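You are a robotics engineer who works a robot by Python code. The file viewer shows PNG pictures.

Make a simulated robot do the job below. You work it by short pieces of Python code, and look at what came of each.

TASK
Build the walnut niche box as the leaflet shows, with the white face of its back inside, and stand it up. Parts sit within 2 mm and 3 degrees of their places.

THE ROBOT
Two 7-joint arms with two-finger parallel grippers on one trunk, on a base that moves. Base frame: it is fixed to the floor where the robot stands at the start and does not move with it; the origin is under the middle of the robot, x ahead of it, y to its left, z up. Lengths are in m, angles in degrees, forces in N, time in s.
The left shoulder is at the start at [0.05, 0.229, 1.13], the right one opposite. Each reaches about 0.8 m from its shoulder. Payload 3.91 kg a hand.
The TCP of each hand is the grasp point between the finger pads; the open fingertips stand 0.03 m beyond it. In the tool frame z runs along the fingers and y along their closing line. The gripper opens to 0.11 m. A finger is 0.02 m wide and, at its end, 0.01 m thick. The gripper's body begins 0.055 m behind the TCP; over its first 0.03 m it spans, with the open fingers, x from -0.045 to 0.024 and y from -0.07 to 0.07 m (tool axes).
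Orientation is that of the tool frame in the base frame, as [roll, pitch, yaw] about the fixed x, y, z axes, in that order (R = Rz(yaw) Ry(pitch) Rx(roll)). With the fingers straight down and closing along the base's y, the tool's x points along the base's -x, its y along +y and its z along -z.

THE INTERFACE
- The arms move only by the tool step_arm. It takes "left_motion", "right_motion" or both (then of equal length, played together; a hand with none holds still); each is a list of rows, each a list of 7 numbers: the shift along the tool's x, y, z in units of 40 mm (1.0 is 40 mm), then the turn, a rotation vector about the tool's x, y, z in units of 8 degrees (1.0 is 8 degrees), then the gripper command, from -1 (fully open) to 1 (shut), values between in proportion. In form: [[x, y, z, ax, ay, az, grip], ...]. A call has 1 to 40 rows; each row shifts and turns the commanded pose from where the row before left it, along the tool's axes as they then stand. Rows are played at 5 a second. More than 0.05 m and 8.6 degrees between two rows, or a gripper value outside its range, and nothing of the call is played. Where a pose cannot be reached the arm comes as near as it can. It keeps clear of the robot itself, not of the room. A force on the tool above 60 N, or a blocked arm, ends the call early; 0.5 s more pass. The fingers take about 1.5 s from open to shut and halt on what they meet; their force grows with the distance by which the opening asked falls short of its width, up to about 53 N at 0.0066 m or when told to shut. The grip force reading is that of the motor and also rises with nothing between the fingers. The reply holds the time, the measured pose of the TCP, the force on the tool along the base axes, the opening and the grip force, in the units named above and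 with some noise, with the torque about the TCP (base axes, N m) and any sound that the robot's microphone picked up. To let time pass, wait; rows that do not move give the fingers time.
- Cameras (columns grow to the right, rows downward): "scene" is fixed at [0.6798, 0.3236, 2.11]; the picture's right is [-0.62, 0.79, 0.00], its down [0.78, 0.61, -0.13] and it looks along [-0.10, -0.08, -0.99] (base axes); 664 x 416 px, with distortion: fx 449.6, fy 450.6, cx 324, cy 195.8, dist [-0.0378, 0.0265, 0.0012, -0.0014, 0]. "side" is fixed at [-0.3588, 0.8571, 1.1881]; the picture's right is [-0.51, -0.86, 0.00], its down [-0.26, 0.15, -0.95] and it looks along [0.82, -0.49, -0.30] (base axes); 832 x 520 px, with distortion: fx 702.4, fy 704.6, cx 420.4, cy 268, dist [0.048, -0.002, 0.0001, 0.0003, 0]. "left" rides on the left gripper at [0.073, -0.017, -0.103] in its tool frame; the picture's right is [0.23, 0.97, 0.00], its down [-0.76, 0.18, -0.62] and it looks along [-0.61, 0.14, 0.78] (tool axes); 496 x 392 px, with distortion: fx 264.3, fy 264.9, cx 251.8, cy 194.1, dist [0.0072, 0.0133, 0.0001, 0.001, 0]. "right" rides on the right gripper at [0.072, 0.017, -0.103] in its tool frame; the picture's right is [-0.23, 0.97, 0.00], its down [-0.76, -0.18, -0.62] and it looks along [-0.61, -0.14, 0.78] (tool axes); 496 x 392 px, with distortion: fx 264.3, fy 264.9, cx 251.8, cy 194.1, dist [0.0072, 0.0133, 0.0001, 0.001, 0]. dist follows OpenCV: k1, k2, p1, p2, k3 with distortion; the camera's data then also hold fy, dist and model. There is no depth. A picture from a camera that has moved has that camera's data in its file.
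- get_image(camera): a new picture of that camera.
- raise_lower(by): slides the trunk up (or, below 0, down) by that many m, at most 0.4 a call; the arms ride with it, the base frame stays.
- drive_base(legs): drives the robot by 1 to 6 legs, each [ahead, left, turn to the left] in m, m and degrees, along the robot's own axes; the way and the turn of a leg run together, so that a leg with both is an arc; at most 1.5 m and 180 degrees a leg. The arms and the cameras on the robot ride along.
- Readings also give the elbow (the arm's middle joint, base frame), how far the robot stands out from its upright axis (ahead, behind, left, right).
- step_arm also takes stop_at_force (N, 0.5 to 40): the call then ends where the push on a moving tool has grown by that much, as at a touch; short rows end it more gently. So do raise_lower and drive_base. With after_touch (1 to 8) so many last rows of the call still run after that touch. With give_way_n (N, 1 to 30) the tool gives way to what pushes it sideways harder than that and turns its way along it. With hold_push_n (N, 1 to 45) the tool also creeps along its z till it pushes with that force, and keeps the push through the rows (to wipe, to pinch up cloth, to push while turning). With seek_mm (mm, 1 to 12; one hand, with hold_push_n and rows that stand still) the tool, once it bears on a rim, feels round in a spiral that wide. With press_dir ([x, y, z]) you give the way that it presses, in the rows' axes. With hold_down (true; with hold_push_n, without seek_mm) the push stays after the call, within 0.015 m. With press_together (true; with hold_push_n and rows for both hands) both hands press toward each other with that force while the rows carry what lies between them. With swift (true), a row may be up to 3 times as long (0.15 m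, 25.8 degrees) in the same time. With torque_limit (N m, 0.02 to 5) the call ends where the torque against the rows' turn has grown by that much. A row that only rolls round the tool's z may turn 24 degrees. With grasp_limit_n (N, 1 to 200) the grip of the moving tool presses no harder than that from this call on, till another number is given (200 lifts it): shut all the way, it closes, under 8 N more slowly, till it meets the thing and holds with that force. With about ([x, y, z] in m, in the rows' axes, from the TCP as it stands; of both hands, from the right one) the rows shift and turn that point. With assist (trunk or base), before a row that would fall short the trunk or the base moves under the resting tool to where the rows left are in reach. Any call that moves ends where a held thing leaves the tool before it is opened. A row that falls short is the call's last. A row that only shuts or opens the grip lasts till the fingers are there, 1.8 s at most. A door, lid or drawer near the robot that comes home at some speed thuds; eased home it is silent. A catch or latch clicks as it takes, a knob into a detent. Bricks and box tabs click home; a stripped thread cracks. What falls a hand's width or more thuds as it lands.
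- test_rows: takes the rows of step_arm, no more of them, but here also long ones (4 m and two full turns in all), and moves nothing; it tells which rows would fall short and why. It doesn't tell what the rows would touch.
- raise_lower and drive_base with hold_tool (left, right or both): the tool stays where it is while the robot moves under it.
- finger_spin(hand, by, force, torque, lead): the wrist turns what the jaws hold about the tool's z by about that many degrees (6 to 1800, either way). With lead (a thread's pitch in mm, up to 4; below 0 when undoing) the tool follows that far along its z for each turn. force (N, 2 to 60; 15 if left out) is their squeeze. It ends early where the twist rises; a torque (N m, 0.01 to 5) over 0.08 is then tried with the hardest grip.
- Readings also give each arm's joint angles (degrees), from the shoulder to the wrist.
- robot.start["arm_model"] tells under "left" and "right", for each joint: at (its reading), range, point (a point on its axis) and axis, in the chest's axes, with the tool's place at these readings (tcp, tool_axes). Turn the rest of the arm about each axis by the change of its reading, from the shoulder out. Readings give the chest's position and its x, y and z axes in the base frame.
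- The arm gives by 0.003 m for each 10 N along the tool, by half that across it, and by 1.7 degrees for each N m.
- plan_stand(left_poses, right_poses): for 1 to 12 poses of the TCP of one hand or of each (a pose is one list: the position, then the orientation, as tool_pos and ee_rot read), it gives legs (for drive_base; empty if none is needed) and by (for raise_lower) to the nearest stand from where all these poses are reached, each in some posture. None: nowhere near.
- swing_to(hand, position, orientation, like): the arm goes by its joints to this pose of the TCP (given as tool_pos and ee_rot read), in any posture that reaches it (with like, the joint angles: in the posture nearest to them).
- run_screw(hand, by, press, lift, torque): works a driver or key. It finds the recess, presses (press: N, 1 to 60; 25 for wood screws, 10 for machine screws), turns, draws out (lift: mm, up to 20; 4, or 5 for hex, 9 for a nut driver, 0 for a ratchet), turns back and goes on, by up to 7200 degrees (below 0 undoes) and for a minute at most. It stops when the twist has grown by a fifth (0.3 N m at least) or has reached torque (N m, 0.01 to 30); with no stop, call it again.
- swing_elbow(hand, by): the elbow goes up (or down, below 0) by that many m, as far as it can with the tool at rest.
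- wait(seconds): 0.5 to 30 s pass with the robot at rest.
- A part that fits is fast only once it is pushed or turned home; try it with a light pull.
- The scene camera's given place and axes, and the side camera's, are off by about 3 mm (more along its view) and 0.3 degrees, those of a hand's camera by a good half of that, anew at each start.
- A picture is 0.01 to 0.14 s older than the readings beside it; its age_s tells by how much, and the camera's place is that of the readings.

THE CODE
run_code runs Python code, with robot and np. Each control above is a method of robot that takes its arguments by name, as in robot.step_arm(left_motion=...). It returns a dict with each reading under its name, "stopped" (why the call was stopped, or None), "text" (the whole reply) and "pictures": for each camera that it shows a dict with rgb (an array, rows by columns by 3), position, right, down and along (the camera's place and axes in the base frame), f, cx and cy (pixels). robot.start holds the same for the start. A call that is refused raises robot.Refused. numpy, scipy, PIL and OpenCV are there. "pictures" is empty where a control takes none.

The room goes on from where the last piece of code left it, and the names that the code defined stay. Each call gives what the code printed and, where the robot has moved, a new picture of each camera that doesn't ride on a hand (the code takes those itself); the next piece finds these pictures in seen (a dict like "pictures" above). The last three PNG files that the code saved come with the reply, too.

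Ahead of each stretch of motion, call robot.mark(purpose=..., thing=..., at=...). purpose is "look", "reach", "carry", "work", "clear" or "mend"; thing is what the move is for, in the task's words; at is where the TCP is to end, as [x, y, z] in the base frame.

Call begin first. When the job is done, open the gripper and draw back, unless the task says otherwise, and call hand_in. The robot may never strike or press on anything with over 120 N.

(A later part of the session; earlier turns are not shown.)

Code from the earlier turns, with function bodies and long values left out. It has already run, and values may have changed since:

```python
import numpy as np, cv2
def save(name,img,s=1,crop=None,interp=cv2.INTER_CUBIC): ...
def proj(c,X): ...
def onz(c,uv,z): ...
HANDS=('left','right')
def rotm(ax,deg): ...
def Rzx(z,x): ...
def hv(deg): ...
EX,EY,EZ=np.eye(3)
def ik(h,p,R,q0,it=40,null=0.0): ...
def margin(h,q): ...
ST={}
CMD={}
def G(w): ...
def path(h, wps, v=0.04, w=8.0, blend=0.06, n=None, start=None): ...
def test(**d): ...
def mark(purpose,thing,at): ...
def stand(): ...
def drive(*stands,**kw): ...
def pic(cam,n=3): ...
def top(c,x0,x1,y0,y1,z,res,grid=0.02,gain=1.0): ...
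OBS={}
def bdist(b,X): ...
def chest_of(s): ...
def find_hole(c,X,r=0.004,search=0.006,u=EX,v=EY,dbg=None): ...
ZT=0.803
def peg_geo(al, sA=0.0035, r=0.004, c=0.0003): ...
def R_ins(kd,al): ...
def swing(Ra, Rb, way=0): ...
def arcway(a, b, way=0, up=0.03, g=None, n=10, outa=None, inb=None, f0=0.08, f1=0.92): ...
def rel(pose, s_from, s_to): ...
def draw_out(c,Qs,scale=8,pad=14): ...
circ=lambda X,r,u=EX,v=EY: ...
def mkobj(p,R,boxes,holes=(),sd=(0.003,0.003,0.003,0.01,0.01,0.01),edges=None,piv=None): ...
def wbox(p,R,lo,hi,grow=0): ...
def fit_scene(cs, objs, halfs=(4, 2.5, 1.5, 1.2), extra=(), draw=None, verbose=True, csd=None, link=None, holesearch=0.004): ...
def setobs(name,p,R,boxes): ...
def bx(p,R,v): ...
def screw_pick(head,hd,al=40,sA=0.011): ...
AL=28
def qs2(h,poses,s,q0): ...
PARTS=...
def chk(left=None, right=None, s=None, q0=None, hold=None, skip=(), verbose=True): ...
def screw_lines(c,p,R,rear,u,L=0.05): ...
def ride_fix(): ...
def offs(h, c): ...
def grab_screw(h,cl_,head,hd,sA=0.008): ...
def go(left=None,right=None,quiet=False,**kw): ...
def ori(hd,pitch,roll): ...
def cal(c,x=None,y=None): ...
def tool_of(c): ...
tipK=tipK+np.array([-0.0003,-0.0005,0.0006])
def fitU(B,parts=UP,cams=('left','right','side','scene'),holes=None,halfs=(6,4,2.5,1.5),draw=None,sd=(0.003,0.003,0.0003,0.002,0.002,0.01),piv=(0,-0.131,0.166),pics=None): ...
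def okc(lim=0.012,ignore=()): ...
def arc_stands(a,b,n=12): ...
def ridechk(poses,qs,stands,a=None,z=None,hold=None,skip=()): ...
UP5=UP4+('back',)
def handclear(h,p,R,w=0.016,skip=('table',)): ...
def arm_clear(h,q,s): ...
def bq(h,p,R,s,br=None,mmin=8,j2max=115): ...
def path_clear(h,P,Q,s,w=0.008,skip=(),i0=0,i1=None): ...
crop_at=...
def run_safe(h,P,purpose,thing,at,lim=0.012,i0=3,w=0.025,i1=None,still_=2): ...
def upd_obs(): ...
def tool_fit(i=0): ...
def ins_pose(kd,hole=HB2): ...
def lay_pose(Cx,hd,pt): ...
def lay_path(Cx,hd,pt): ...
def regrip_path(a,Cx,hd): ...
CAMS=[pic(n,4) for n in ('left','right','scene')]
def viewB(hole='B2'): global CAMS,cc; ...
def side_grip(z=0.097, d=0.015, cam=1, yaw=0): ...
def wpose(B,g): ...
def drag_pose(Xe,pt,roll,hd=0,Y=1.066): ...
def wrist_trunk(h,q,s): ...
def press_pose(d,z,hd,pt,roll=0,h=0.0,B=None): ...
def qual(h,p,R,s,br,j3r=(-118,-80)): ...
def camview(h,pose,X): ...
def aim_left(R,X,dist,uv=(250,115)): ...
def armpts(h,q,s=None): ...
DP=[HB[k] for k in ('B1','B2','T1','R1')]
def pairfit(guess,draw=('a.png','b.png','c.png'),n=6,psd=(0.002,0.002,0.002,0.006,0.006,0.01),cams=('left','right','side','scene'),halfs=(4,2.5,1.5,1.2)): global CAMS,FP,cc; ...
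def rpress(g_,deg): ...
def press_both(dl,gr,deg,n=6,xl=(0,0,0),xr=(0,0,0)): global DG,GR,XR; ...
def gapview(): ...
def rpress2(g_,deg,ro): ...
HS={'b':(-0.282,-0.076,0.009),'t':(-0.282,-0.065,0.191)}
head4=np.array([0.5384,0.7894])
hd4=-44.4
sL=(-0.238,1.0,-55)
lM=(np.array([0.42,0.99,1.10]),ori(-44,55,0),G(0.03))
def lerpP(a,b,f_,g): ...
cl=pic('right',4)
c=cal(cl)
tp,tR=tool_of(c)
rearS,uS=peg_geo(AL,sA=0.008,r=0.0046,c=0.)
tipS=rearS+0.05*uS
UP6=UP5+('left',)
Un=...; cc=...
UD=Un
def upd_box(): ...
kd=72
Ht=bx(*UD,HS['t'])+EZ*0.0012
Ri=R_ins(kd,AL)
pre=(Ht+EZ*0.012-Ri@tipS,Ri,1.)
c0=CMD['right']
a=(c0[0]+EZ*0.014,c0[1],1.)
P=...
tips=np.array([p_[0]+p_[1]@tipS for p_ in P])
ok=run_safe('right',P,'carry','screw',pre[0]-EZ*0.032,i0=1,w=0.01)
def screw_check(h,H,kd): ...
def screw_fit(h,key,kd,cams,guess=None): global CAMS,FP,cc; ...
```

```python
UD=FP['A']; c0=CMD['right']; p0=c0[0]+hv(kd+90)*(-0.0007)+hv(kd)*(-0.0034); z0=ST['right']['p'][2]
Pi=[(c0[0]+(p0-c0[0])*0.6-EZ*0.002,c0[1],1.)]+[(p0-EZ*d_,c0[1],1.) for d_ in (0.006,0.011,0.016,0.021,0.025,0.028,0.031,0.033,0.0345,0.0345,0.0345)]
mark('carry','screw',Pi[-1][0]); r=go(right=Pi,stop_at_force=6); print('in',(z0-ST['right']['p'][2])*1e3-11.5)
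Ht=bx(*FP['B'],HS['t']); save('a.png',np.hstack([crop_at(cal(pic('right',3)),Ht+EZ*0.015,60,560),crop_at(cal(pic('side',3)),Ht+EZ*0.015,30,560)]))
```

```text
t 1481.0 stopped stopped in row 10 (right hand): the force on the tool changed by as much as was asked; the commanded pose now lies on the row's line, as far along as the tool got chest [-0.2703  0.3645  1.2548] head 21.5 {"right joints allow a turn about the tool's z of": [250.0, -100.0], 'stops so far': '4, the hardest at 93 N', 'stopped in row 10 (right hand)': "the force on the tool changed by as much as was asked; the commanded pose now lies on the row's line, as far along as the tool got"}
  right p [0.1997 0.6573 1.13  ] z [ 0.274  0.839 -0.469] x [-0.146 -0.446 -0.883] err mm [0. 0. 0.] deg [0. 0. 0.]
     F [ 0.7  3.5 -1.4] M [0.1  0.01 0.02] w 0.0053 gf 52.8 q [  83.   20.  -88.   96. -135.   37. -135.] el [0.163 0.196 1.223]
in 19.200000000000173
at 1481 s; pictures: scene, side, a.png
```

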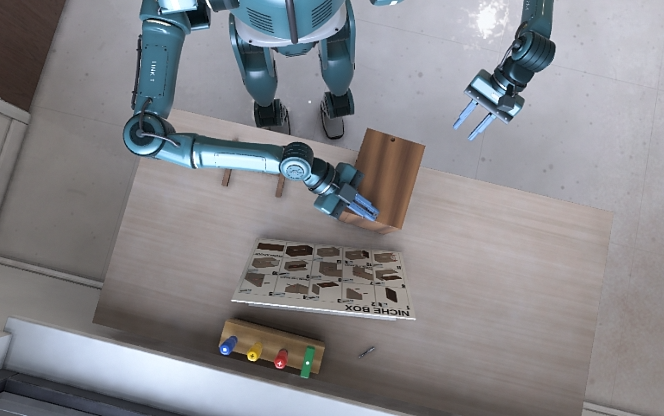

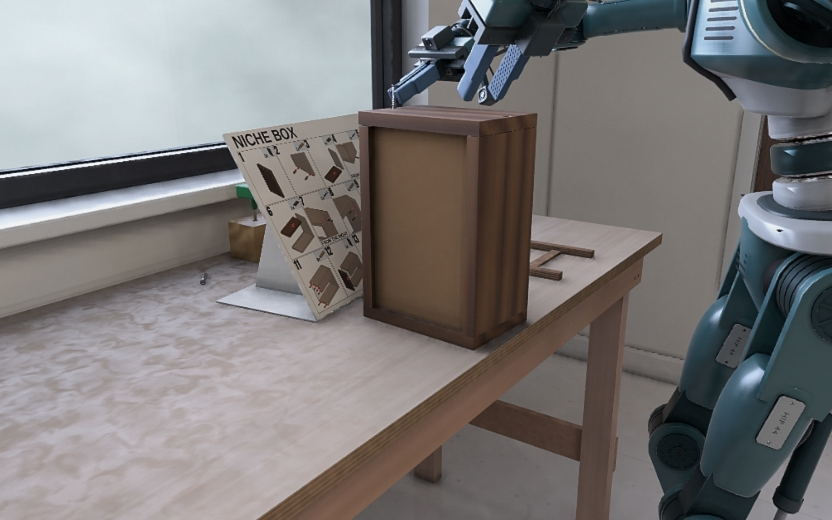

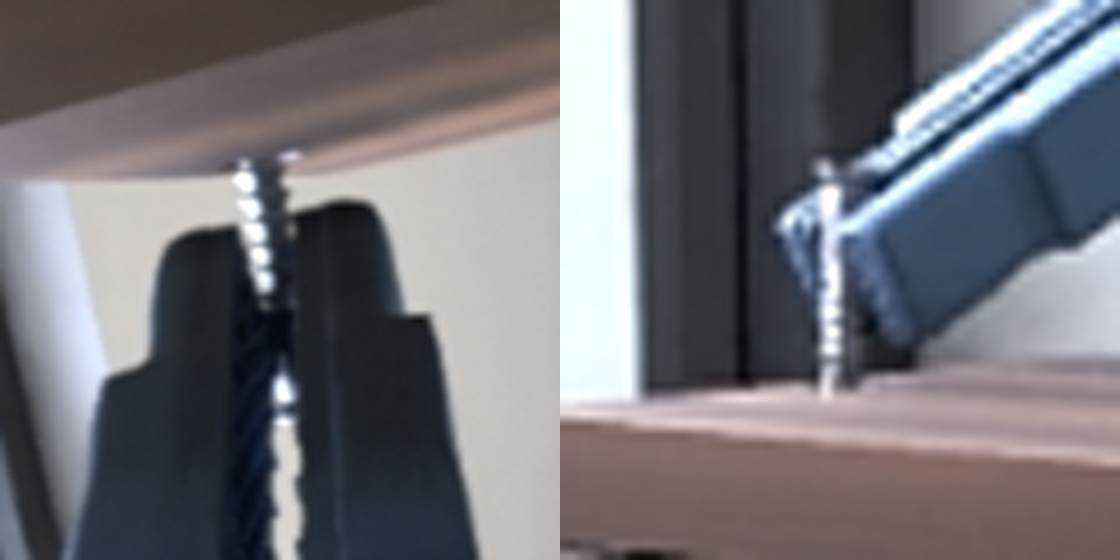

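```python
OBS['scrT']=wbox(*UD,np.array(HS['t'])+[-0.033,-0.005,-0.005],np.array(HS['t'])+[0,0.005,0.005])
print(tipK)
def keypose(key,hd,h=0.03): R=Rzx(-EZ,hv(hd)); return bx(*UD,HS[key])+EZ*h-R@tipK,R
def gripB(cam): return side_grip(z=0.103,d=0.034,cam=cam)
for s in [(-0.30,0.5,0,1.27),(-0.33,0.6,-10,1.27),(-0.33,0.68,-20,1.27),(-0.30,0.62,-20,1.27),(-0.36,0.55,0,1.27)]:
    print(s)
    for k_ in 'tb': print('   key',k_,[(hd,(lambda o:o and (o[0],o[2]))(qual('left',*keypose(k_,hd),s,1))) for hd in (-20,)])
    for cam in (1,-1): print('   grip',cam,[qual('right',*wpose(UD,gripB(cam)),s,br) for br in (1,-1)])
```

```text
[-0.0024 -0.0003  0.1249]
(-0.3, 0.5, 0, 1.27)
   key t [(-20, (15, [117, 33, -99, 79, -69, 99, 26]))]
   key b [(-20, (18, [127, 52, -95, 122, -58, 98, 51]))]
   grip 1 [(18, 27, [71, 21, -100, 96, 45, 16, -65]), (19, 27, [76, 20, -106, 96, -122, -19, 105])]
   grip -1 [(18, 27, [71, 21, -100, 96, 45, 16, 115]), (17, 27, [71, 21, -100, 96, -135, -16, -65])]
(-0.33, 0.6, -10, 1.27)
   key t [(-20, (15, [116, 31, -99, 77, -70, 100, 36]))]
   key b [(-20, (22, [132, 43, -102, 118, -56, 91, 62]))]
   grip 1 [(31, 34, [72, 22, -99, 87, 12, 31, -32]), (16, 26, [81, 19, -110, 87, -147, -34, 134])]
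   grip -1 [(24, 34, [72, 22, -99, 87, 12, 31, 148]), (14, 26, [77, 21, -105, 87, -157, -32, -40])]
(-0.33, 0.68, -20, 1.27)
   key t [(-20, (16, [117, 34, -100, 80, -69, 99, 46]))]
   key b [(-20, (21, [128, 40, -98, 118, -56, 92, 76]))]
   grip 1 [(39, 41, [73, 18, -98, 78, 3, 45, -23]), (7, 11, [80, 16, -110, 78, -161, -46, 146])]
   grip -1 [(17, 30, [73, 18, -98, 78, 3, 45, 157]), (7, 11, [80, 16, -110, 78, -161, -46, -34])]
(-0.3, 0.62, -20, 1.27)
   key t [(-20, (14, [120, 46, -99, 94, -69, 101, 48]))]
   key b [(-20, (15, [132, 52, -97, 129, -53, 95, 77]))]
   grip 1 [(34, 36, [72, 14, -99, 85, 5, 34, -26]), (14, 18, [80, 12, -110, 85, -155, -36, 140])]
   grip -1 [(21, 32, [72, 14, -99, 85, 5, 34, 154]), (12, 18, [80, 12, -110, 85, -155, -36, -40])]
(-0.36, 0.55, 0, 1.27)
   key t [(-20, (14, [111, 17, -95, 56, -74, 102, 19]))]
   key b [(-20, (21, [122, 39, -96, 108, -62, 96, 49]))]
   grip 1 [(27, 31, [73, 25, -98, 87, 21, 26, -40]), (20, 30, [77, 24, -105, 87, -147, -28, 132])]
   grip -1 [(25, 31, [73, 25, -98, 87, 21, 26, 140]), (20, 30, [77, 24, -105, 87, -147, -28, -48])]
at 1481 s; pictures: none, as the robot has not moved
```

```python
sS=(-0.33,0.66,-18); sK=(-0.232,0.585,-68); sNow=stand()+(1.26,)
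c1=CMD['right']; wo=G(0.028)
Rp=rotm(EZ,-8)@rotm(UD[1][:,2],-12)@wpose(UD,gripB(1))[1]; print(Rp.round(2))
rPark=(np.array([0.17,0.33,1.13]),Rp,G(0.045))
P0=[(c1[0]+EZ*0.001,c1[1],G(0.02)),(c1[0]+EZ*0.003,c1[1],wo)]; o1=(c1[0]+EZ*0.022-hv(kd)*0.035,c1[1],wo)
for way in (0,1):
    PR=P0+path('right',[o1]+arcway(o1,rPark,way=way,outa=(-0.02,-0.07,0.02),inb=(0,0.06,0.01),n=12,f0=0.1,f1=1),start=P0[-1],w=8.3,blend=0.02)
    r=qs2('right',PR,None,ST['right']['q']); print(way,len(PR),r and (r['m'],r['m6'],r['tr'],r['jump'],r['q'].round(0),path_clear('right',PR,r['Q'],None,w=0.03,i0=4)))
lC=rel(lM,sL+(1.26,),sNow)
PL=path('left',arcway(CMD['left'],lC,outa=(-0.02,0.05,0),inb=(0.02,-0.04,0.02),n=8),w=8.2,blend=0.01); r=qs2('left',PL,None,ST['left']['q']); print(len(PL),r['m'],r['q'].round(0))
print(np.array(arc_stands(stand(),sL)).round(2)[:,0])
```

```text
[[ 0.98 -0.04  0.21]
 [-0.21 -0.2   0.96]
 [ 0.   -0.98 -0.21]]
0 16 None
1 37 (10, 19, 203, 8, array([-12.,  76.,  -1., 132., -57.,  19.,  37.]), (0.031, 'U5', 4))
9 26 [  95.  107.  -94.  114. -103.   59.   22.]
[-0.3  -0.33 -0.34 -0.36 -0.36 -0.36 -0.36 -0.35 -0.33 -0.3  -0.27 -0.24]
at 1481 s; pictures: none, as the robot has not moved
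```

```python
sS4=sS+(1.27,); gS_=wpose(UD,gripB(1)); preS=(gS_[0]-gS_[1][:,2]*0.085,gS_[1],G(0.04))
print(ori(86,0,90).round(1)[:,0],gS_[1][:,0].round(1))
for pp_ in ((0.17,0.33,1.13),(0.20,0.36,1.13)):
  for hd_,pt_,ro_ in ((85,40,150),(100,40,130),(100,30,110),(85,45,120)):
    rPark=(np.array(pp_),ori(hd_,pt_,ro_),G(0.04))
    PR=P0+path('right',[o1]+arcway(o1,rPark,way=0,outa=(-0.02,-0.07,0.02),inb=(0,0.06,0.01),n=12,f0=0.1,f1=1),start=P0[-1],w=8.3,blend=0.02)
    r=qs2('right',PR,None,ST['right']['q']); print(pp_,hd_,pt_,ro_,len(PR),r and (r['m'],r['m6'],r['tr'],r['jump'],r['q'].round(0),path_clear('right',PR,r['Q'],None,w=0.03,i0=4)))
    if r:
        a=rel(rPark,sNow,sS4); P2=path('right',arcway(a,preS,outa=(0.05,0,0),inb=-gS_[1][:,2]*0.06,n=10),start=a,w=8.3,blend=0.01); r2=qs2('right',P2,sS4,r['q']); print('      ',len(P2),r2 and (r2['m'],r2['m6'],r2['tr'],r2['q'].round(0)))
```

```text
[ 1.  -0.1  0. ] [ 1.  -0.1  0. ]
(0.17, 0.33, 1.13) 85 40 150 12 None
(0.17, 0.33, 1.13) 100 40 130 14 None
(0.17, 0.33, 1.13) 100 30 110 16 None
(0.17, 0.33, 1.13) 85 45 120 14 None
(0.2, 0.36, 1.13) 85 40 150 11 None
(0.2, 0.36, 1.13) 100 40 130 14 None
(0.2, 0.36, 1.13) 100 30 110 16 None
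(0.2, 0.36, 1.13) 85 45 120 14 None
at 1481 s; pictures: none, as the robot has not moved
```

```python
def trace(h,P,s=None,q=None):
    ch,Rc=chest_of(s); q=ST[h]['q'] if q is None else q
    for p,R,g in P:
        q,e=ik(h,Rc.T@(p-ch),Rc.T@R,q,it=12,null=0.1); print(p.round(3),q.round(0),'%.4f'%e,round(margin(h,q)))
    return q
rPark=(np.array((0.20,0.36,1.13)),ori(100,40,130),G(0.04))
PR=P0+path('right',[o1]+arcway(o1,rPark,way=0,outa=(-0.02,-0.07,0.02),inb=(0,0.06,0.01),n=12,f0=0.1,f1=1),start=P0[-1],w=8.3,blend=0.02)
trace('right',PR);
```

```text
[0.2   0.657 1.131] [  85.   20.  -89.   96. -135.   37. -133.] 0.0000 29
[0.2   0.657 1.133] [  86.   20.  -91.   96. -135.   36. -132.] 0.0000 29
[0.195 0.642 1.142] [  87.   23.  -91.  100. -135.   37. -131.] 0.0000 29
[0.186 0.61  1.155] [  89.   29.  -91.  108. -134.   39. -130.] 0.0000 30
[0.183 0.58  1.158] [  94.   34.  -95.  112. -128.   35. -137.] 0.0000 32
[0.182 0.553 1.158] [ 103.   38. -104.  115. -122.   27. -146.] 0.0000 26
[0.184 0.525 1.156] [ 119.   38. -124.  117. -117.   13. -149.] 0.0000 23
[0.186 0.497 1.153] [ 132.   34. -141.  118. -121.   -1. -147.] 0.0000 6
[0.189 0.468 1.149] [ 136.   37. -145.  118. -154.   -7. -124.] 0.0243 2
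[0.193 0.44  1.145] [ 139.   40. -145.  118. -162.  -14. -124.] 0.0766 2
[0.196 0.414 1.14 ] [ 143.   43. -145.  119. -162.  -20. -131.] 0.1432 2
[0.198 0.39  1.136] [ 147.   46. -145.  119. -162.  -27. -137.] 0.2089 2
[0.2   0.369 1.132] [ 151.   49. -145.  120. -162.  -34. -142.] 0.2709 2
[0.2  0.36 1.13] [ 153.   51. -145.  120. -162.  -38. -144.] 0.3007 2
at 1481 s; pictures: none, as the robot has not moved
```

```python
for pp_ in ((0.17,0.33,1.13),(0.20,0.36,1.13)):
  for hd_,pt_,ro_ in ((80,45,-50),(90,45,-40),(95,35,-40),(75,50,-50)):
    rPark=(np.array(pp_),ori(hd_,pt_,ro_),G(0.04))
    PR=P0+path('right',[o1]+arcway(o1,rPark,way=0,outa=(-0.02,-0.07,0.03),inb=(0,0.06,0.01),n=12,f0=0.1,f1=1),start=P0[-1],w=8.3,blend=0.02)
    r=qs2('right',PR,None,ST['right']['q']); print(pp_,hd_,pt_,ro_,len(PR),r and (r['m'],r['m6'],r['tr'],r['jump'],r['q'].round(0),path_clear('right',PR,r['Q'],None,w=0.03,i0=4)))
    if r:
        a=rel(rPark,sNow,sS4); P2=path('right',arcway(a,preS,outa=(0.05,0,0),inb=-gS_[1][:,2]*0.06,n=10),start=a,w=8.3,blend=0.01); r2=qs2('right',P2,sS4,r['q']); print('      ',len(P2),r2 and (r2['m'],r2['m6'],r2['tr'],r2['q'].round(0)))
```

```text
(0.17, 0.33, 1.13) 80 45 -50 20 (12, 36, 85, 8, array([ 76.,  79., -73., 131., -83.,  50., -59.]), (0.036, 'U5', 4))
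       18 (16, 43, 66, array([ 58.,  28., -74.,  82., -25.,  53.,  -6.]))
(0.17, 0.33, 1.13) 90 45 -40 21 (16, 36, 84, 8, array([ 78.,  78., -75., 126., -72.,  52., -66.]), (0.036, 'U5', 4))
       17 (21, 46, 61, array([ 59.,  29., -77.,  82., -21.,  53.,  -7.]))
(0.17, 0.33, 1.13) 95 35 -40 21 (18, 36, 93, 8, array([ 72.,  80., -74., 124., -57.,  45., -86.]), (0.036, 'U5', 4))
       17 (23, 45, 77, array([ 62.,  29., -81.,  82., -16.,  52., -11.]))
(0.17, 0.33, 1.13) 75 50 -50 21 (11, 36, 96, 8, array([ 78.,  77., -73., 133., -90.,  56., -48.]), (0.036, 'U5', 4))
       18 (15, 44, 67, array([ 56.,  28., -71.,  82., -28.,  54.,  -4.]))
(0.2, 0.36, 1.13) 80 45 -50 20 (20, 36, 86, 8, array([ 78.,  71., -74., 124., -85.,  51., -58.]), (0.036, 'U5', 4))
       18 (23, 44, 66, array([ 57.,  28., -73.,  82., -26.,  53.,  -5.]))
(0.2, 0.36, 1.13) 90 45 -40 21 (23, 36, 83, 8, array([ 79.,  70., -76., 119., -74.,  53., -65.]), (0.035, 'U5', 4))
       17 (28, 48, 62, array([ 59.,  28., -76.,  82., -22.,  53.,  -7.]))
(0.2, 0.36, 1.13) 95 35 -40 21 (24, 36, 90, 8, array([ 74.,  72., -75., 116., -60.,  47., -83.]), (0.035, 'U5', 4))
       17 (31, 46, 75, array([ 62.,  29., -81.,  82., -17.,  52., -10.]))
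(0.2, 0.36, 1.13) 75 50 -50 21 (19, 36, 97, 8, array([ 80.,  68., -74., 125., -91.,  57., -47.]), (0.035, 'U5', 4))
       18 (22, 46, 67, array([ 55.,  28., -70.,  82., -29.,  54.,  -3.]))
at 1481 s; pictures: none, as the robot has not moved
```

```python
rPark=(np.array((0.20,0.36,1.13)),ori(90,45,-40),G(0.04))
PR=P0+path('right',[o1]+arcway(o1,rPark,way=0,outa=(-0.02,-0.07,0.03),inb=(0,0.06,0.01),n=12,f0=0.1,f1=1),start=P0[-1],w=8.3,blend=0.02)
PL=[CMD['left']]*8+path('left',arcway(CMD['left'],lC,outa=(-0.02,0.05,0),inb=(0.02,-0.04,0.02),n=8),w=8.2,blend=0.01,n=13)
qq=chk(left=PL,right=PR,skip=('scrT',))
ridechk({'left':lC,'right':rPark},qq,[sL],z=1.26)
if okc(0.003) and test(left=PL,right=PR):
    mark('clear','screw',rPark[0]); r=go(left=PL,right=PR)
    save('a.png',crop_at(cal(pic('side',3)),Ht+EZ*0.015,30,560))
```

```text
left n 21 err 0.0000 margin 24 jump 5 j2max 107 q [  89.  107.  -89.  114. -102.   57.   22.] el [-0.48  0.85  1.26]
  right n 21 err 0.0000 margin 23 jump 8 j2max 70 q [ 79.  70. -76. 119. -74.  53. -65.] el [ 0.08 -0.05  1.24]
   {'l-arm': (0.189, ('wrist', 'U5', 0)), 'l-hand': (0.153, ('hand', 'U5', 0)), 'l-finger': (0.073, ('finger', 'U5', 7)), 'r-arm': (0.066, ('wrist', 'U5', 0)), 'r-hand': (0.036, ('hand', 'U5', 0)), 'r-finger': (0.008, ('finger', 'U5', 0)), 'l-r': (0.217, ('finger', 'hand', 0))}
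 ride {'larm': (0.21, 'w:leaflet'), 'lhand': (0.153, 'h:leaflet'), 'lfinger': (0.122, 'f:leaflet'), 'rarm': (0.241, 'w:U5'), 'rhand': (0.204, 'h:U5'), 'rfinger': (0.138, 'f:U5')}
test(21 rows): every row is in reach
t 1486.4 stopped None chest [-0.2724  0.3644  1.2578] head 21.5 {"left joints allow a turn about the tool's z of": [190.0, -150.0], "right joints allow a turn about the tool's z of": [240.0, -110.0], 'stops so far': '4, the hardest at 93 N'}
  left p [-0.1059  1.0026  1.1015] z [ 0.485  0.307 -0.819] x [0.692 0.438 0.574] err mm [1.  0.6 1.5] deg [-0.   0.  -0.2]
     F [ 0.9 -0.2  0.1] M [-0.01  0.04 -0.02] w 0.0301 gf 0.0 q [ 116.  108. -110.  114. -106.   65.   20.] el [-0.481  0.852  1.218]
  right p [0.2007 0.3581 1.1319] z [ 0.004  0.708 -0.706] x [-0.644  0.542  0.54 ] err mm [ 0.7 -1.9  1.9] deg [ 0.1 -0.2 -0.1]
     F [ 0.2  0.1 -0.2] M [-0.02  0.03 -0.01] w 0.0391 gf 0.1 q [ 74.  69. -70. 119. -76.  55. -65.] el [ 0.081 -0.048  1.232]
at 1486 s; pictures: scene, side, a.png
```

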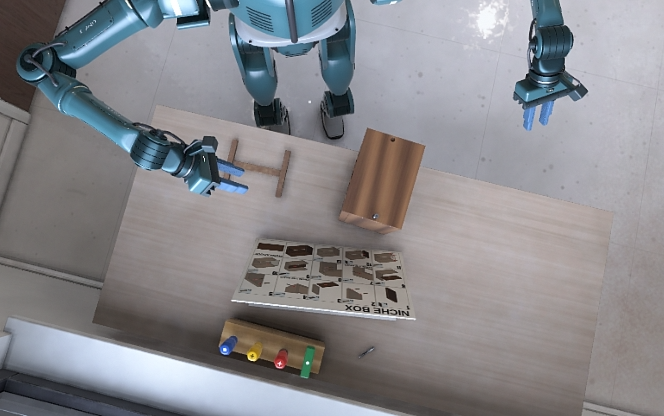

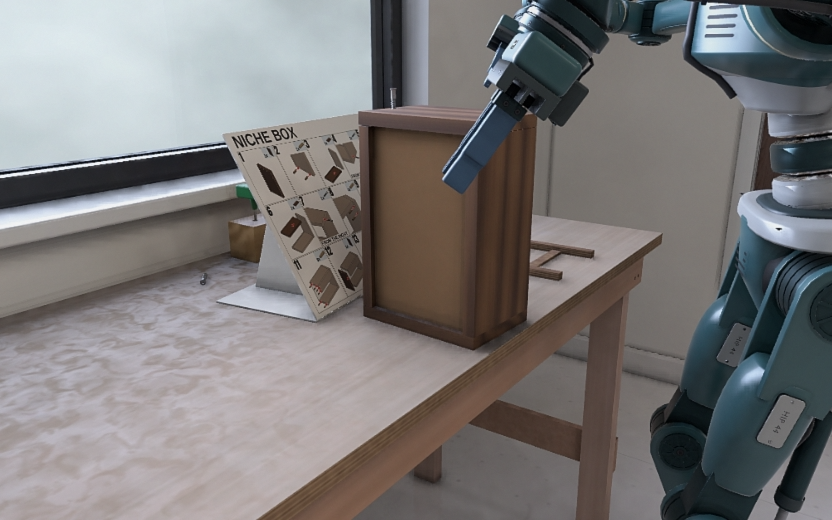

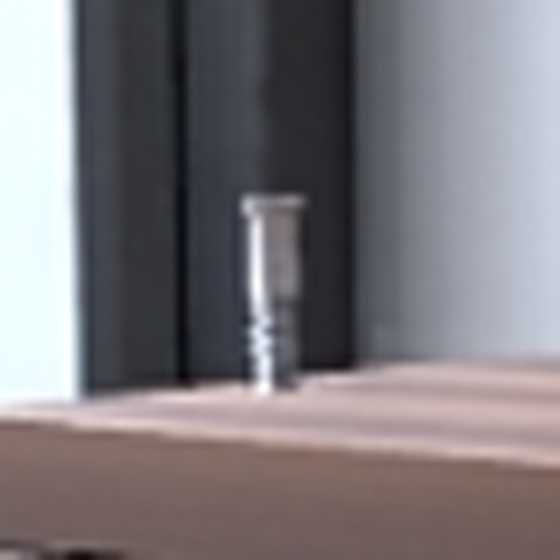

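```python
Hb=bx(*UD,HS['b'])
for s in [(-0.238,1.0,-55,1.26),(-0.238,0.95,-50,1.26),(-0.238,0.98,-60,1.26),(-0.238,0.92,-45,1.26),(-0.238,0.92,-55,1.26),(-0.238,0.86,-45,1.26)]:
    print(s)
    for al in (28,38):
        pk_=screw_pick(head4,hd4,al=al,sA=0.008); b=bq('left',*pk_,s,br=1); print('  al',al,'pick',b)
        if not b: continue
        r_,u__=peg_geo(al,sA=0.008,r=0.0046,c=0.0); t_=r_+0.05*u__; a=(pk_[0]+EZ*0.014,pk_[1],1.)
        for kd_ in (-120,-100,-80):
            Ri=R_ins(kd_,al); pre=(Hb+EZ*0.012-Ri@t_,Ri,1.)
            for way in (0,1):
                if swing(a[1],Ri,way)[1]>215: continue
                P=[a]+path('left',arcway(a,pre,way=way,outa=(-0.03,0.2,0.3),inb=(0.03,0.15,0.12),n=14,f0=0.15,f1=0.92),start=a,w=8.2,v=0.044,blend=0.01)
                r=qs2('left',P+[(pre[0]-EZ*0.032,Ri,1.)],s,np.array(b[1],float))
                if r and r['m']>8: print('      ',kd_,way,len(P),(r['m'],r['m6'],r['tr'],r['jump'],r['q'].round(0),path_clear('left',P,r['Q'],s,skip=('s4',),i0=1)))
```

```text
(-0.238, 1.0, -55, 1.26)
  al 28 pick None
  al 38 pick (34, [59, 44, -94, 36, -84, 20, 2], (0.04, 'f:leaflet'))
(-0.238, 0.95, -50, 1.26)
  al 28 pick (18, [61, 35, -85, 21, -79, 36, -16], (0.015, 'f:leaflet'))
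  al 38 pick (36, [55, 44, -82, 39, -91, 23, -2], (0.039, 'f:leaflet'))
(-0.238, 0.98, -60, 1.26)
  al 28 pick (34, [59, 51, -92, 37, -78, 31, -3], (0.022, 'f:leaflet'))
  al 38 pick (46, [54, 57, -89, 48, -94, 17, 13], (0.041, 'f:leaflet'))
(-0.238, 0.92, -45, 1.26)
  al 28 pick None
  al 38 pick (33, [57, 40, -83, 35, -85, 23, -10], (0.037, 'f:leaflet'))
(-0.238, 0.92, -55, 1.26)
  al 28 pick (39, [59, 53, -92, 41, -78, 30, -5], (0.02, 'f:leaflet'))
  al 38 pick (48, [53, 58, -89, 51, -89, 17, 5], (0.039, 'f:leaflet'))
(-0.238, 0.86, -45, 1.26)
  al 28 pick (31, [58, 43, -83, 34, -82, 35, -16], (0.014, 'f:leaflet'))
  al 38 pick (42, [58, 50, -93, 45, -75, 19, -14], (0.035, 'f:leaflet'))
at 1486 s; pictures: none, as the robot has not moved
```

```python
al=38; r_,u__=peg_geo(al,sA=0.008,r=0.0046,c=0.0); t_=r_+0.05*u__; pk_=screw_pick(head4,hd4,al=al,sA=0.008)
for s in [(-0.238,1.0,-55,1.26),(-0.238,0.95,-50,1.26),(-0.238,1.0,-55,1.18)]:
    print(s)
    for kd_ in (-160,-140,-120,-100,-80,-60,-40):
        Ri=R_ins(kd_,al); p=Hb-EZ*0.01-Ri@t_; print('  ',kd_,[round(swing(pk_[1],Ri,w_)[1]) for w_ in (0,1)],bq('left',p,Ri,s,br=1),bq('left',p,Ri,s,br=-1))
```

```text
(-0.238, 1.0, -55, 1.26)
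   -160 [111, 287] (39, [89, 48, -89, 105, -47, 59, 119], (0.073, 'w:scrT')) (31, [89, 48, -89, 105, 133, -59, -61], (0.073, 'w:scrT'))
   -140 [122, 264] (23, [89, 55, -88, 119, -66, 43, 148], (0.085, 'w:U5')) (24, [89, 55, -88, 119, 114, -43, -32], (0.085, 'w:U5'))
   -120 [133, 244] (12, [117, 53, -121, 132, -100, 23, -159], (0.09, 'w:U5')) (12, [87, 57, -86, 132, 78, -41, 14], (0.091, 'w:U5'))
   -100 [145, 225] None None
   -80 [157, 208] None None
   -60 [170, 192] None None
   -40 [177, 184] (16, [122, 4, -112, 128, -112, 93, -42], (0.117, 'w:U5')) (16, [122, 4, -112, 128, 68, -93, 138], (0.117, 'w:U5'))
(-0.238, 0.95, -50, 1.26)
   -160 [111, 287] (34, [88, 49, -88, 110, -47, 60, 119], (0.073, 'w:scrT')) (31, [88, 49, -88, 110, 133, -60, -61], (0.073, 'w:scrT'))
   -140 [122, 264] (20, [88, 57, -88, 124, -65, 44, 146], (0.085, 'w:U5')) (20, [88, 57, -88, 124, 115, -44, -34], (0.085, 'w:U5'))
   -120 [133, 244] None None
   -100 [145, 225] None None
   -80 [157, 208] None None
   -60 [170, 192] None None
   -40 [177, 184] (9, [114, 6, -104, 135, -116, 104, -43], (0.117, 'w:U5')) (9, [114, 6, -104, 135, 64, -104, 137], (0.117, 'w:U5'))
(-0.238, 1.0, -55, 1.18)
   -160 [111, 287] (41, [99, 47, -87, 103, -41, 64, 124], (0.073, 'w:scrT')) (24, [99, 47, -87, 103, 139, -64, -56], (0.073, 'w:scrT'))
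   -140 [122, 264] (27, [115, 53, -104, 117, -47, 43, 144], (0.085, 'w:U5')) (27, [101, 54, -87, 117, 123, -49, -28], (0.085, 'w:U5'))
   -120 [133, 244] None (14, [99, 56, -83, 129, 93, -47, 13], (0.091, 'w:U5'))
   -100 [145, 225] None None
   -80 [157, 208] None None
   -60 [170, 192] (8, [114, 24, -91, 136, -118, 95, -74], (0.103, 'w:U5')) (8, [114, 24, -91, 136, 62, -95, 106], (0.103, 'w:U5'))
   -40 [177, 184] (18, [129, 10, -102, 126, -103, 96, -53], (0.117, 'w:U5')) (18, [129, 10, -102, 126, 77, -96, 127], (0.117, 'w:U5'))
at 1486 s; pictures: none, as the robot has not moved
```

```python
AL=38; sL=(-0.238,0.99,-56); sL4=sL+(1.258,)
pk_=screw_pick(head4,hd4,al=AL,sA=0.008); lookL=(pk_[0]+EZ*0.055-hv(hd4)*0.01,pk_[1],G(0.03)); a=rel(CMD['left'],None,sL4); print(a[0])
P1=path('left',arcway(a,lookL,outa=(0.02,-0.03,-0.04),inb=(-0.02,0.05,0.05),n=10),start=a,blend=0.01)
r1=qs2('left',P1+[pk_+(0,)],sL4,ST['left']['q']); print(len(P1),r1['m'],r1['m6'],r1['q'].round(0),path_clear('left',P1+[pk_+(0,)],r1['Q'],sL4,w=0.03,skip=('s4','wedge')))
a=(pk_[0]+EZ*0.014,pk_[1],1.)
for kd_ in (-145,-155):
    Ri=R_ins(kd_,AL); pre=(Hb+EZ*0.012-Ri@t_,Ri,1.)
    P=[a]+path('left',arcway(a,pre,way=0,outa=(-0.03,0.17,0.25),inb=(0.1,0.15,0.13),n=14,f0=0.15,f1=0.92),start=a,w=8.2,v=0.044,blend=0.01)
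    r=qs2('left',P+[(pre[0]-EZ*0.032,Ri,1.)],sL4,r1['q']); print(kd_,len(P),r and (r['m'],r['m6'],r['tr'],r['jump'],r['q'].round(0),path_clear('left',P,r['Q'],sL4,skip=('s4','wedge'),i0=1),handclear('left',pre[0]-EZ*0.032,Ri,0.03)))
ridechk({h:CMD[h] for h in HANDS},{h:ST[h]['q'] for h in HANDS},[sL])
```

```text
[0.4203 0.9665 1.1002]
9 32 18 [ 60.  48. -98.  41. -84.  18.   6.] (0.014, 'wleaflet', 8)
-145 21 (22, 19, 176, 12, array([ 85.,  57., -86., 118., -62.,  47., 141.]), (0.013, 'leaflet', 5), (0.006, 'U5'))
-155 20 (27, 19, 169, 13, array([ 84.,  53., -84., 111., -54.,  56., 127.]), (0.012, 'leaflet', 4), (0.006, 'U5'))
 ride {'larm': (0.19, 'w:leaflet'), 'lhand': (0.137, 'h:leaflet'), 'lfinger': (0.098, 'f:leaflet'), 'rarm': (0.25, 'w:U5'), 'rhand': (0.216, 'h:U5'), 'rfinger': (0.153, 'f:U5')}
at 1486 s; pictures: none, as the robot has not moved
```

```python
mark('reach','screw',pk_[0]); r=drive(sL); print(r['stopped']); ride_fix()
cl=pic('left',4); save('a.png',cl['rgb'],2)
```

```text
t 1496.6 stopped stopped in leg 1: the robot was blocked (the scanner: something stands in the base's way); the commanded pose is now the measured one chest [-0.2527  0.9828  1.2582] head -52.9 {'stops so far': '5, the hardest at 93 N', 'stopped in leg 1': "the robot was blocked (the scanner: something stands in the base's way); the commanded pose is now the measured one"}
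  left p [0.4062 0.9936 1.1007] z [ 0.428 -0.382 -0.819] x [ 0.609 -0.548  0.574] err mm [ 0.4 -1.4  0.3] deg [ 0.1 -0.1 -0. ]
     F [ 0.3  0.9 -0.6] M [-0.05  0.    0.01] w 0.0301 gf 0.0 q [ 116.  108. -110.  114. -106.   65.   20.] el [0.161 1.315 1.218]
  right p [-0.1313  0.5257  1.1306] z [ 0.68   0.189 -0.708] x [0.348 0.767 0.539] err mm [-1.5 -1.   0.2] deg [-0.2  0.   0.1]
     F [ 0.8 -0.6 -0.8] M [-0.    0.04  0.  ] w 0.0391 gf 0.0 q [ 74.  69. -70. 119. -76.  55. -65.] el [-0.556  0.534  1.231]
stopped in leg 1: the robot was blocked (the scanner: something stands in the base's way); the commanded pose is now the measured one
at 1497 s; pictures: scene, side, a.png
```

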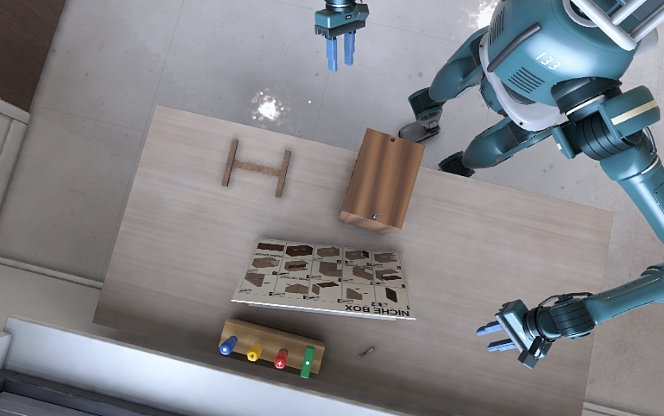

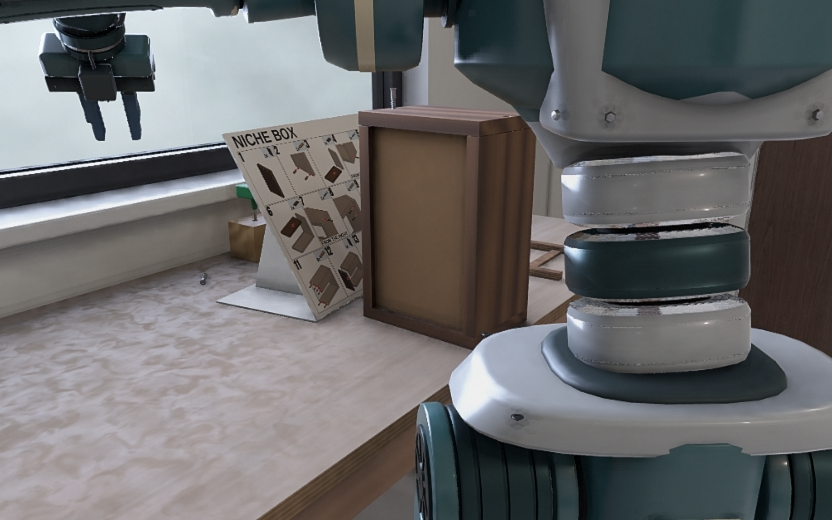

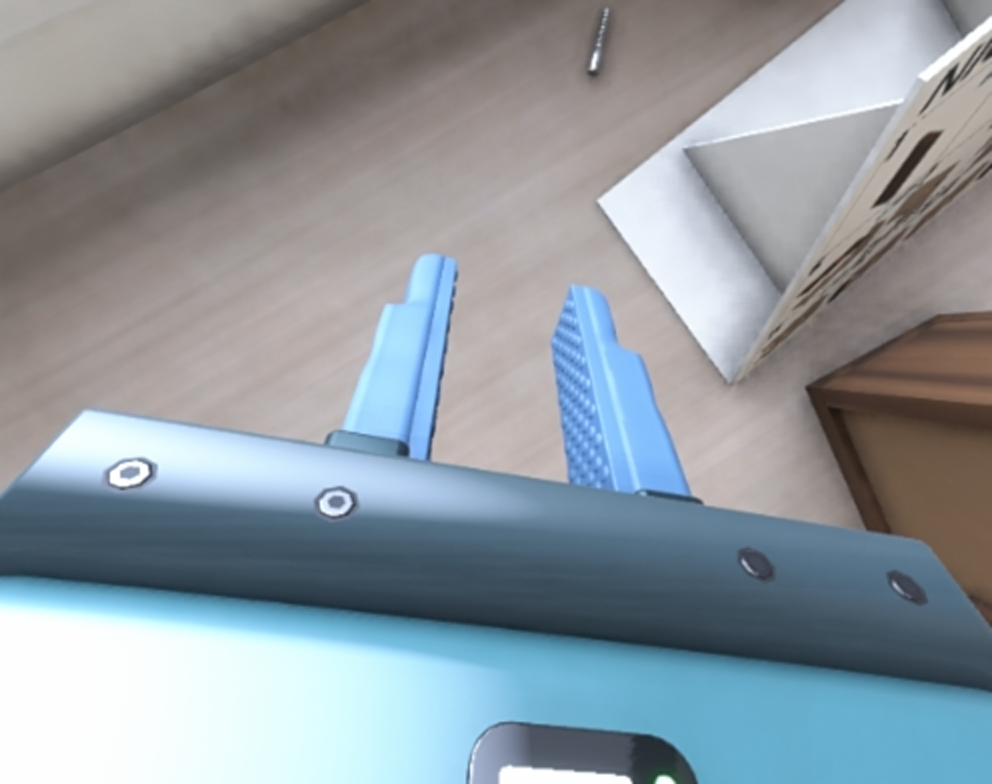

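```python
c=cal(cl); print(onz(c,(593/2,73/2),ZT+0.005),onz(c,(608/2,8/2),ZT+0.003),onz(c,(683/2,147/2),ZT+0.003))
# the rib's sloping edge, in the plane Y=0.75
def ony(c,uv,Y):
    a=onz(c,uv,0.8); d=a-c['position']; return c['position']+d*(Y-c['position'][1])/d[1]
print(ony(c,(902/2,101/2),0.752))
for al in (38,42):
    pk_=screw_pick(head4,hd4,al=al,sA=0.008); lookL=(pk_[0]+EZ*0.05-hv(hd4)*0.01+[0.004,0.004,0],pk_[1],G(0.03))
    P1=path('left',arcway(CMD['left'],lookL,outa=(0.03,-0.02,-0.05),inb=(-0.01,0.05,0.04),n=10),blend=0.01)
    r1=qs2('left',P1+[pk_+(0,)],None,ST['left']['q']); print(al,len(P1),r1 and (r1['m'],r1['m6'],r1['q'].round(0),path_clear('left',P1+[pk_+(0,)],r1['Q'],None,w=0.03,skip=('s4','wedge')),arm_clear('left',r1['q'],None)),test(left=P1+path('left',[pk_+(0,)],start=P1[-1])))
```

```text
[0.5374 0.7869 0.8053] [0.574  0.7509 0.8033] [0.453  0.7473 0.8033]
[0.4029 0.752  0.9859]
test(13 rows): every row is in reach
38 10 (24, 23, array([ 58.,  39., -88.,  26., -74.,  23., -15.]), (0.021, 'wleaflet', 9), (0.035, 'f:leaflet')) True
test(13 rows): every row is in reach
42 10 (30, 16, array([ 57.,  42., -90.,  32., -76.,  16., -11.]), (0.026, 'wleaflet', 9), (0.044, 'f:leaflet')) True
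at 1497 s; pictures: scene, side
```

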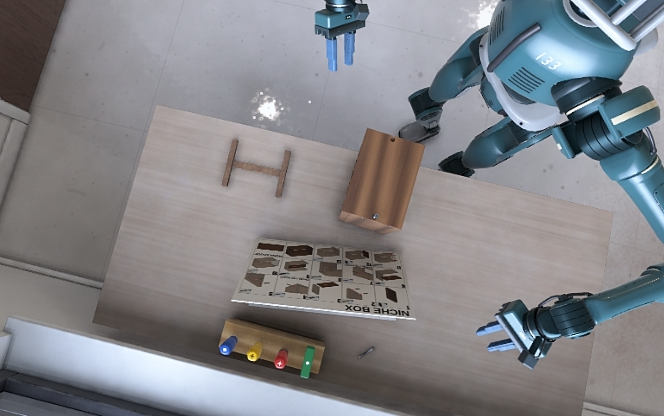

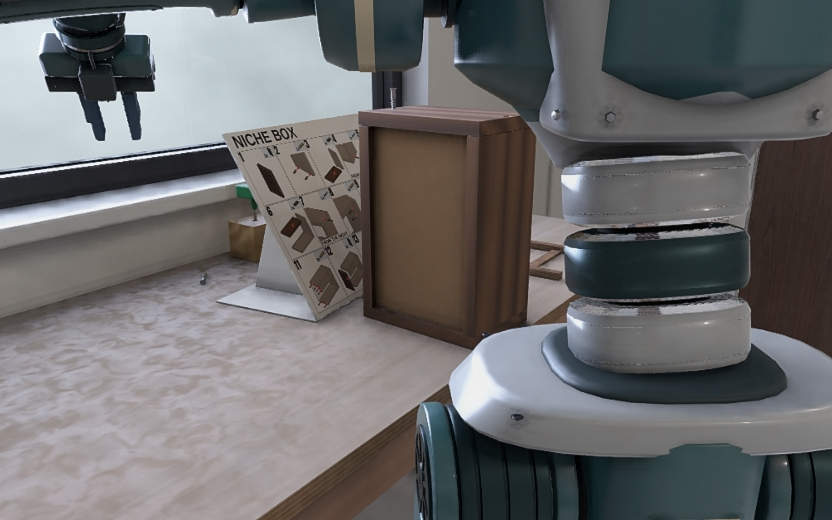

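```python
AL=40; head4=np.array([0.5379,0.788]); OBS['wedge']=wbox(np.zeros(3),np.eye(3),(0.33,0.48,0.8),(0.456,0.755,0.9)); OBS['wedge2']=wbox(np.zeros(3),np.eye(3),(0.36,0.48,0.9),(0.435,0.755,0.99))
pk_=screw_pick(head4,hd4,al=AL,sA=0.008); lookL=(pk_[0]+EZ*0.042-hv(hd4)*0.008+[0.005,0.005,0],pk_[1],G(0.03))
P1=path('left',arcway(CMD['left'],lookL,outa=(0.03,-0.02,-0.05),inb=(-0.005,0.05,0.04),n=10),blend=0.01)
ok=run_safe('left',P1,'reach','screw',pk_[0],i0=0,w=0.03)
cl=pic('left',4); save('a.png',cl['rgb'],2); save('b.png',top(cal(cl),0.52,0.59,0.735,0.805,ZT+0.0045,0.00007,grid=0.005,gain=1.3)); print(offs('left',cl),arm_clear('left',ST['left']['q'],None))
```

```text
10 m 32 m6 19 [ 66.  50. -99.  46. -87.  20.   7.] (0.026, 'wleaflet', 9) (0.328, ('upper', 'upper', 9))
test(10 rows): every row is in reach
t 1499.1 stopped None chest [-0.2528  0.983   1.2585] head -52.9 {'left_mean force': [0.51, -0.08, -0.8], 'right_mean force': [-0.1, 0.15, 0.14], "left joints allow a turn about the tool's z of": [180.0, -210.0], 'stops so far': '5, the hardest at 93 N'}
  left p [0.5343 0.8003 0.8728] z [ 0.459 -0.456 -0.763] x [ 0.547 -0.531  0.647] err mm [-0.3 -0.8  1.1] deg [-0.4 -0.  -0. ]
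     F [ 0.4 -0.1  0.7] M [-0.03  0.03 -0.03] w 0.0301 gf 0.0 q [  71.   50. -111.   46.  -77.   16.    6.] el [0.258 1.056 1.183]
[ 0.0001 -0.0001 -0.0004] (0.034, 'w:leaflet')
at 1499 s; pictures: scene, side, a.png, b.png
```

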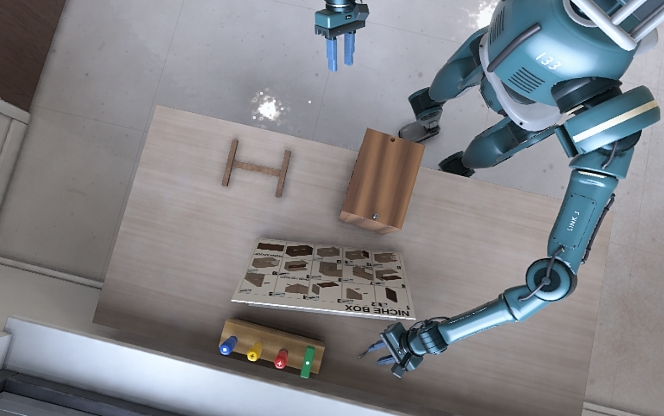

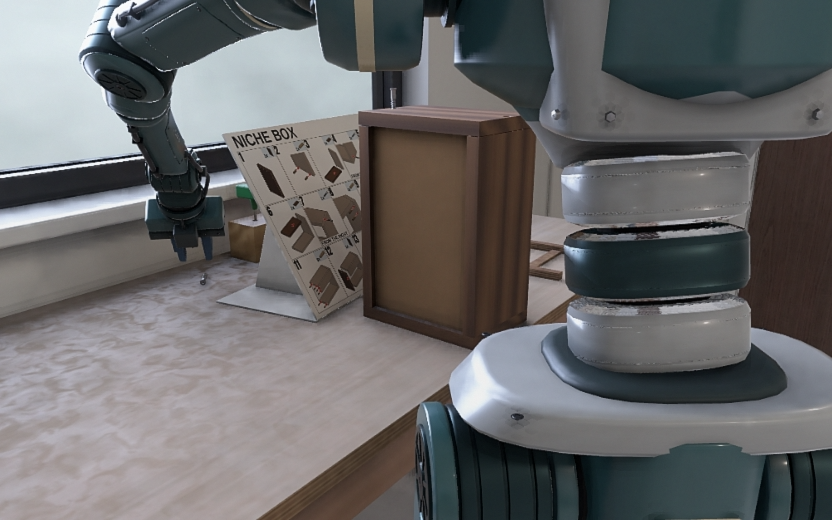

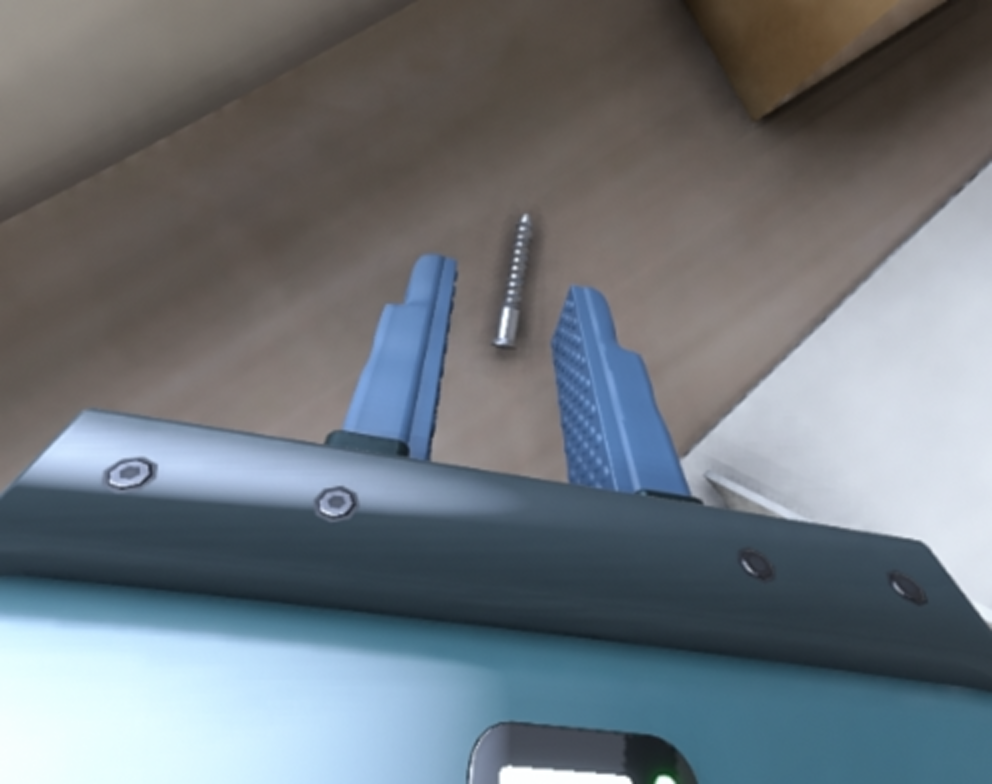

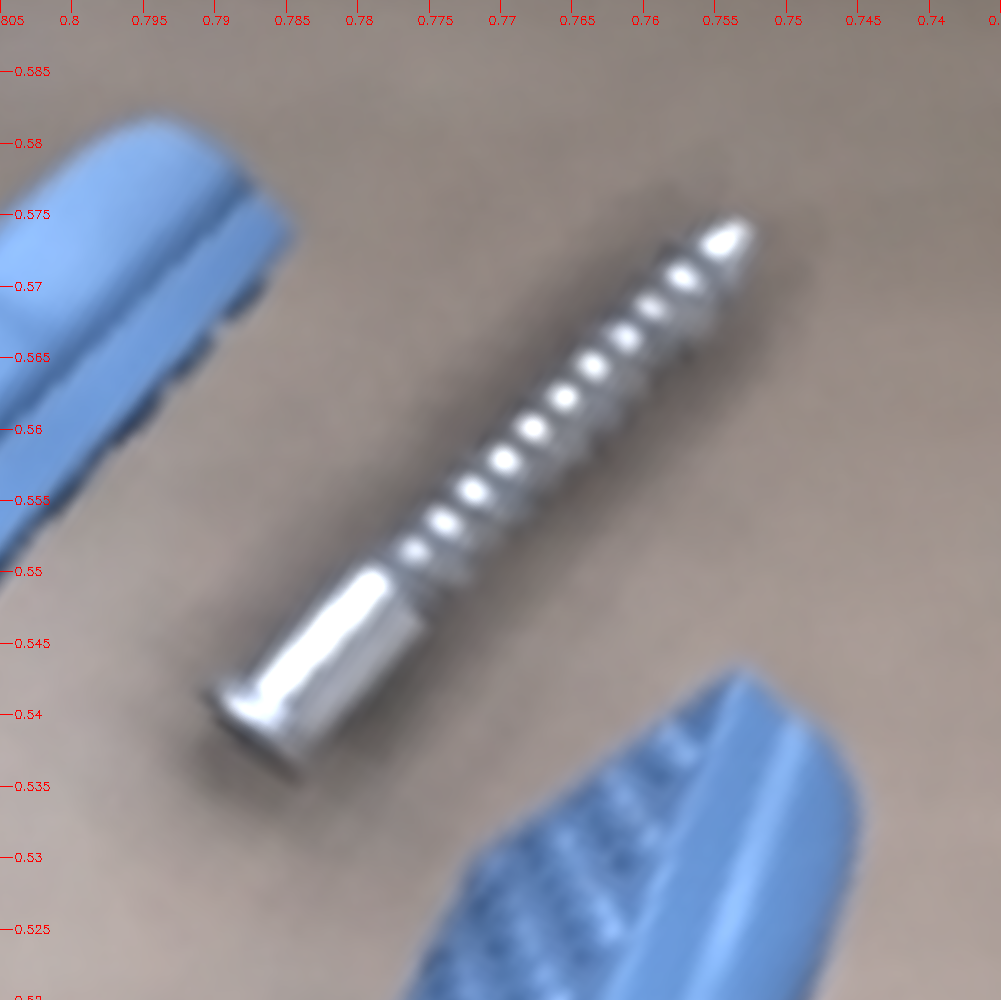

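```python
r=grab_screw('left',cl,(0.53855,0.7875),-44.6)
cl=pic('left',4); c=cal(cl); tp,tR=tool_of(c); rearS,uS=peg_geo(AL,sA=0.008,r=0.0046,c=0.); tipS=rearS+0.05*uS
save('a.png',draw_out(c,screw_lines(c,tp,tR,rearS,uS),scale=8,pad=25)); print(ST['left']['q'].round(0))
OBS.pop('s4',None); c0=CMD['left']; a=(c0[0]+EZ*0.014+[0,0.003,0],c0[1],1.)
for kd_ in (-148,-156):
  for outa in ((-0.02,0.24,0.22),(-0.03,0.28,0.25)):
    Ri=R_ins(kd_,AL); pre=(Hb+EZ*0.012-Ri@tipS,Ri,1.)
    P=[a]+path('left',arcway(a,pre,way=0,outa=outa,inb=(0.1,0.15,0.13),n=14,f0=0.18,f1=0.92),start=a,w=8.2,v=0.044,blend=0.01)
    r=qs2('left',P+[(pre[0]-EZ*0.032,Ri,1.)],None,ST['left']['q']); tips=np.array([p_[0]+p_[1]@tipS for p_ in P])
    print(kd_,len(P),r and (r['m'],r['m6'],r['tr'],r['jump'],r['q'].round(0),path_clear('left',P,r['Q'],None,i0=1),handclear('left',pre[0]-EZ*0.032,Ri,0.03)),round(min(bdist(OBS[o],tips[1:-1]).min() for o in OBS),3))
```

```text
grab F [0.9 0.  0.2] w 0.0048 corner z 0.0012 None
[ 60.  40. -96.  28. -65.  18. -16.]
-148 21 (26, 16, 192, 14, array([ 88.,  53., -88., 113., -57.,  52., 133.]), (0.027, 'leaflet', 5), (0.007, 'U5')) 0.022
-148 22 (25, 15, 198, 14, array([ 87.,  53., -87., 113., -58.,  52., 134.]), (0.027, 'wedge', 1), (0.007, 'U5')) 0.022
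-156 21 (30, 16, 188, 14, array([ 88.,  50., -88., 107., -51.,  58., 123.]), (0.027, 'leaflet', 5), (0.007, 'U5')) 0.022
-156 21 (29, 15, 193, 14, array([ 87.,  50., -87., 107., -52.,  59., 123.]), (0.027, 'wedge', 1), (0.007, 'U5')) 0.022
at 1501 s; pictures: scene, side, a.png
```

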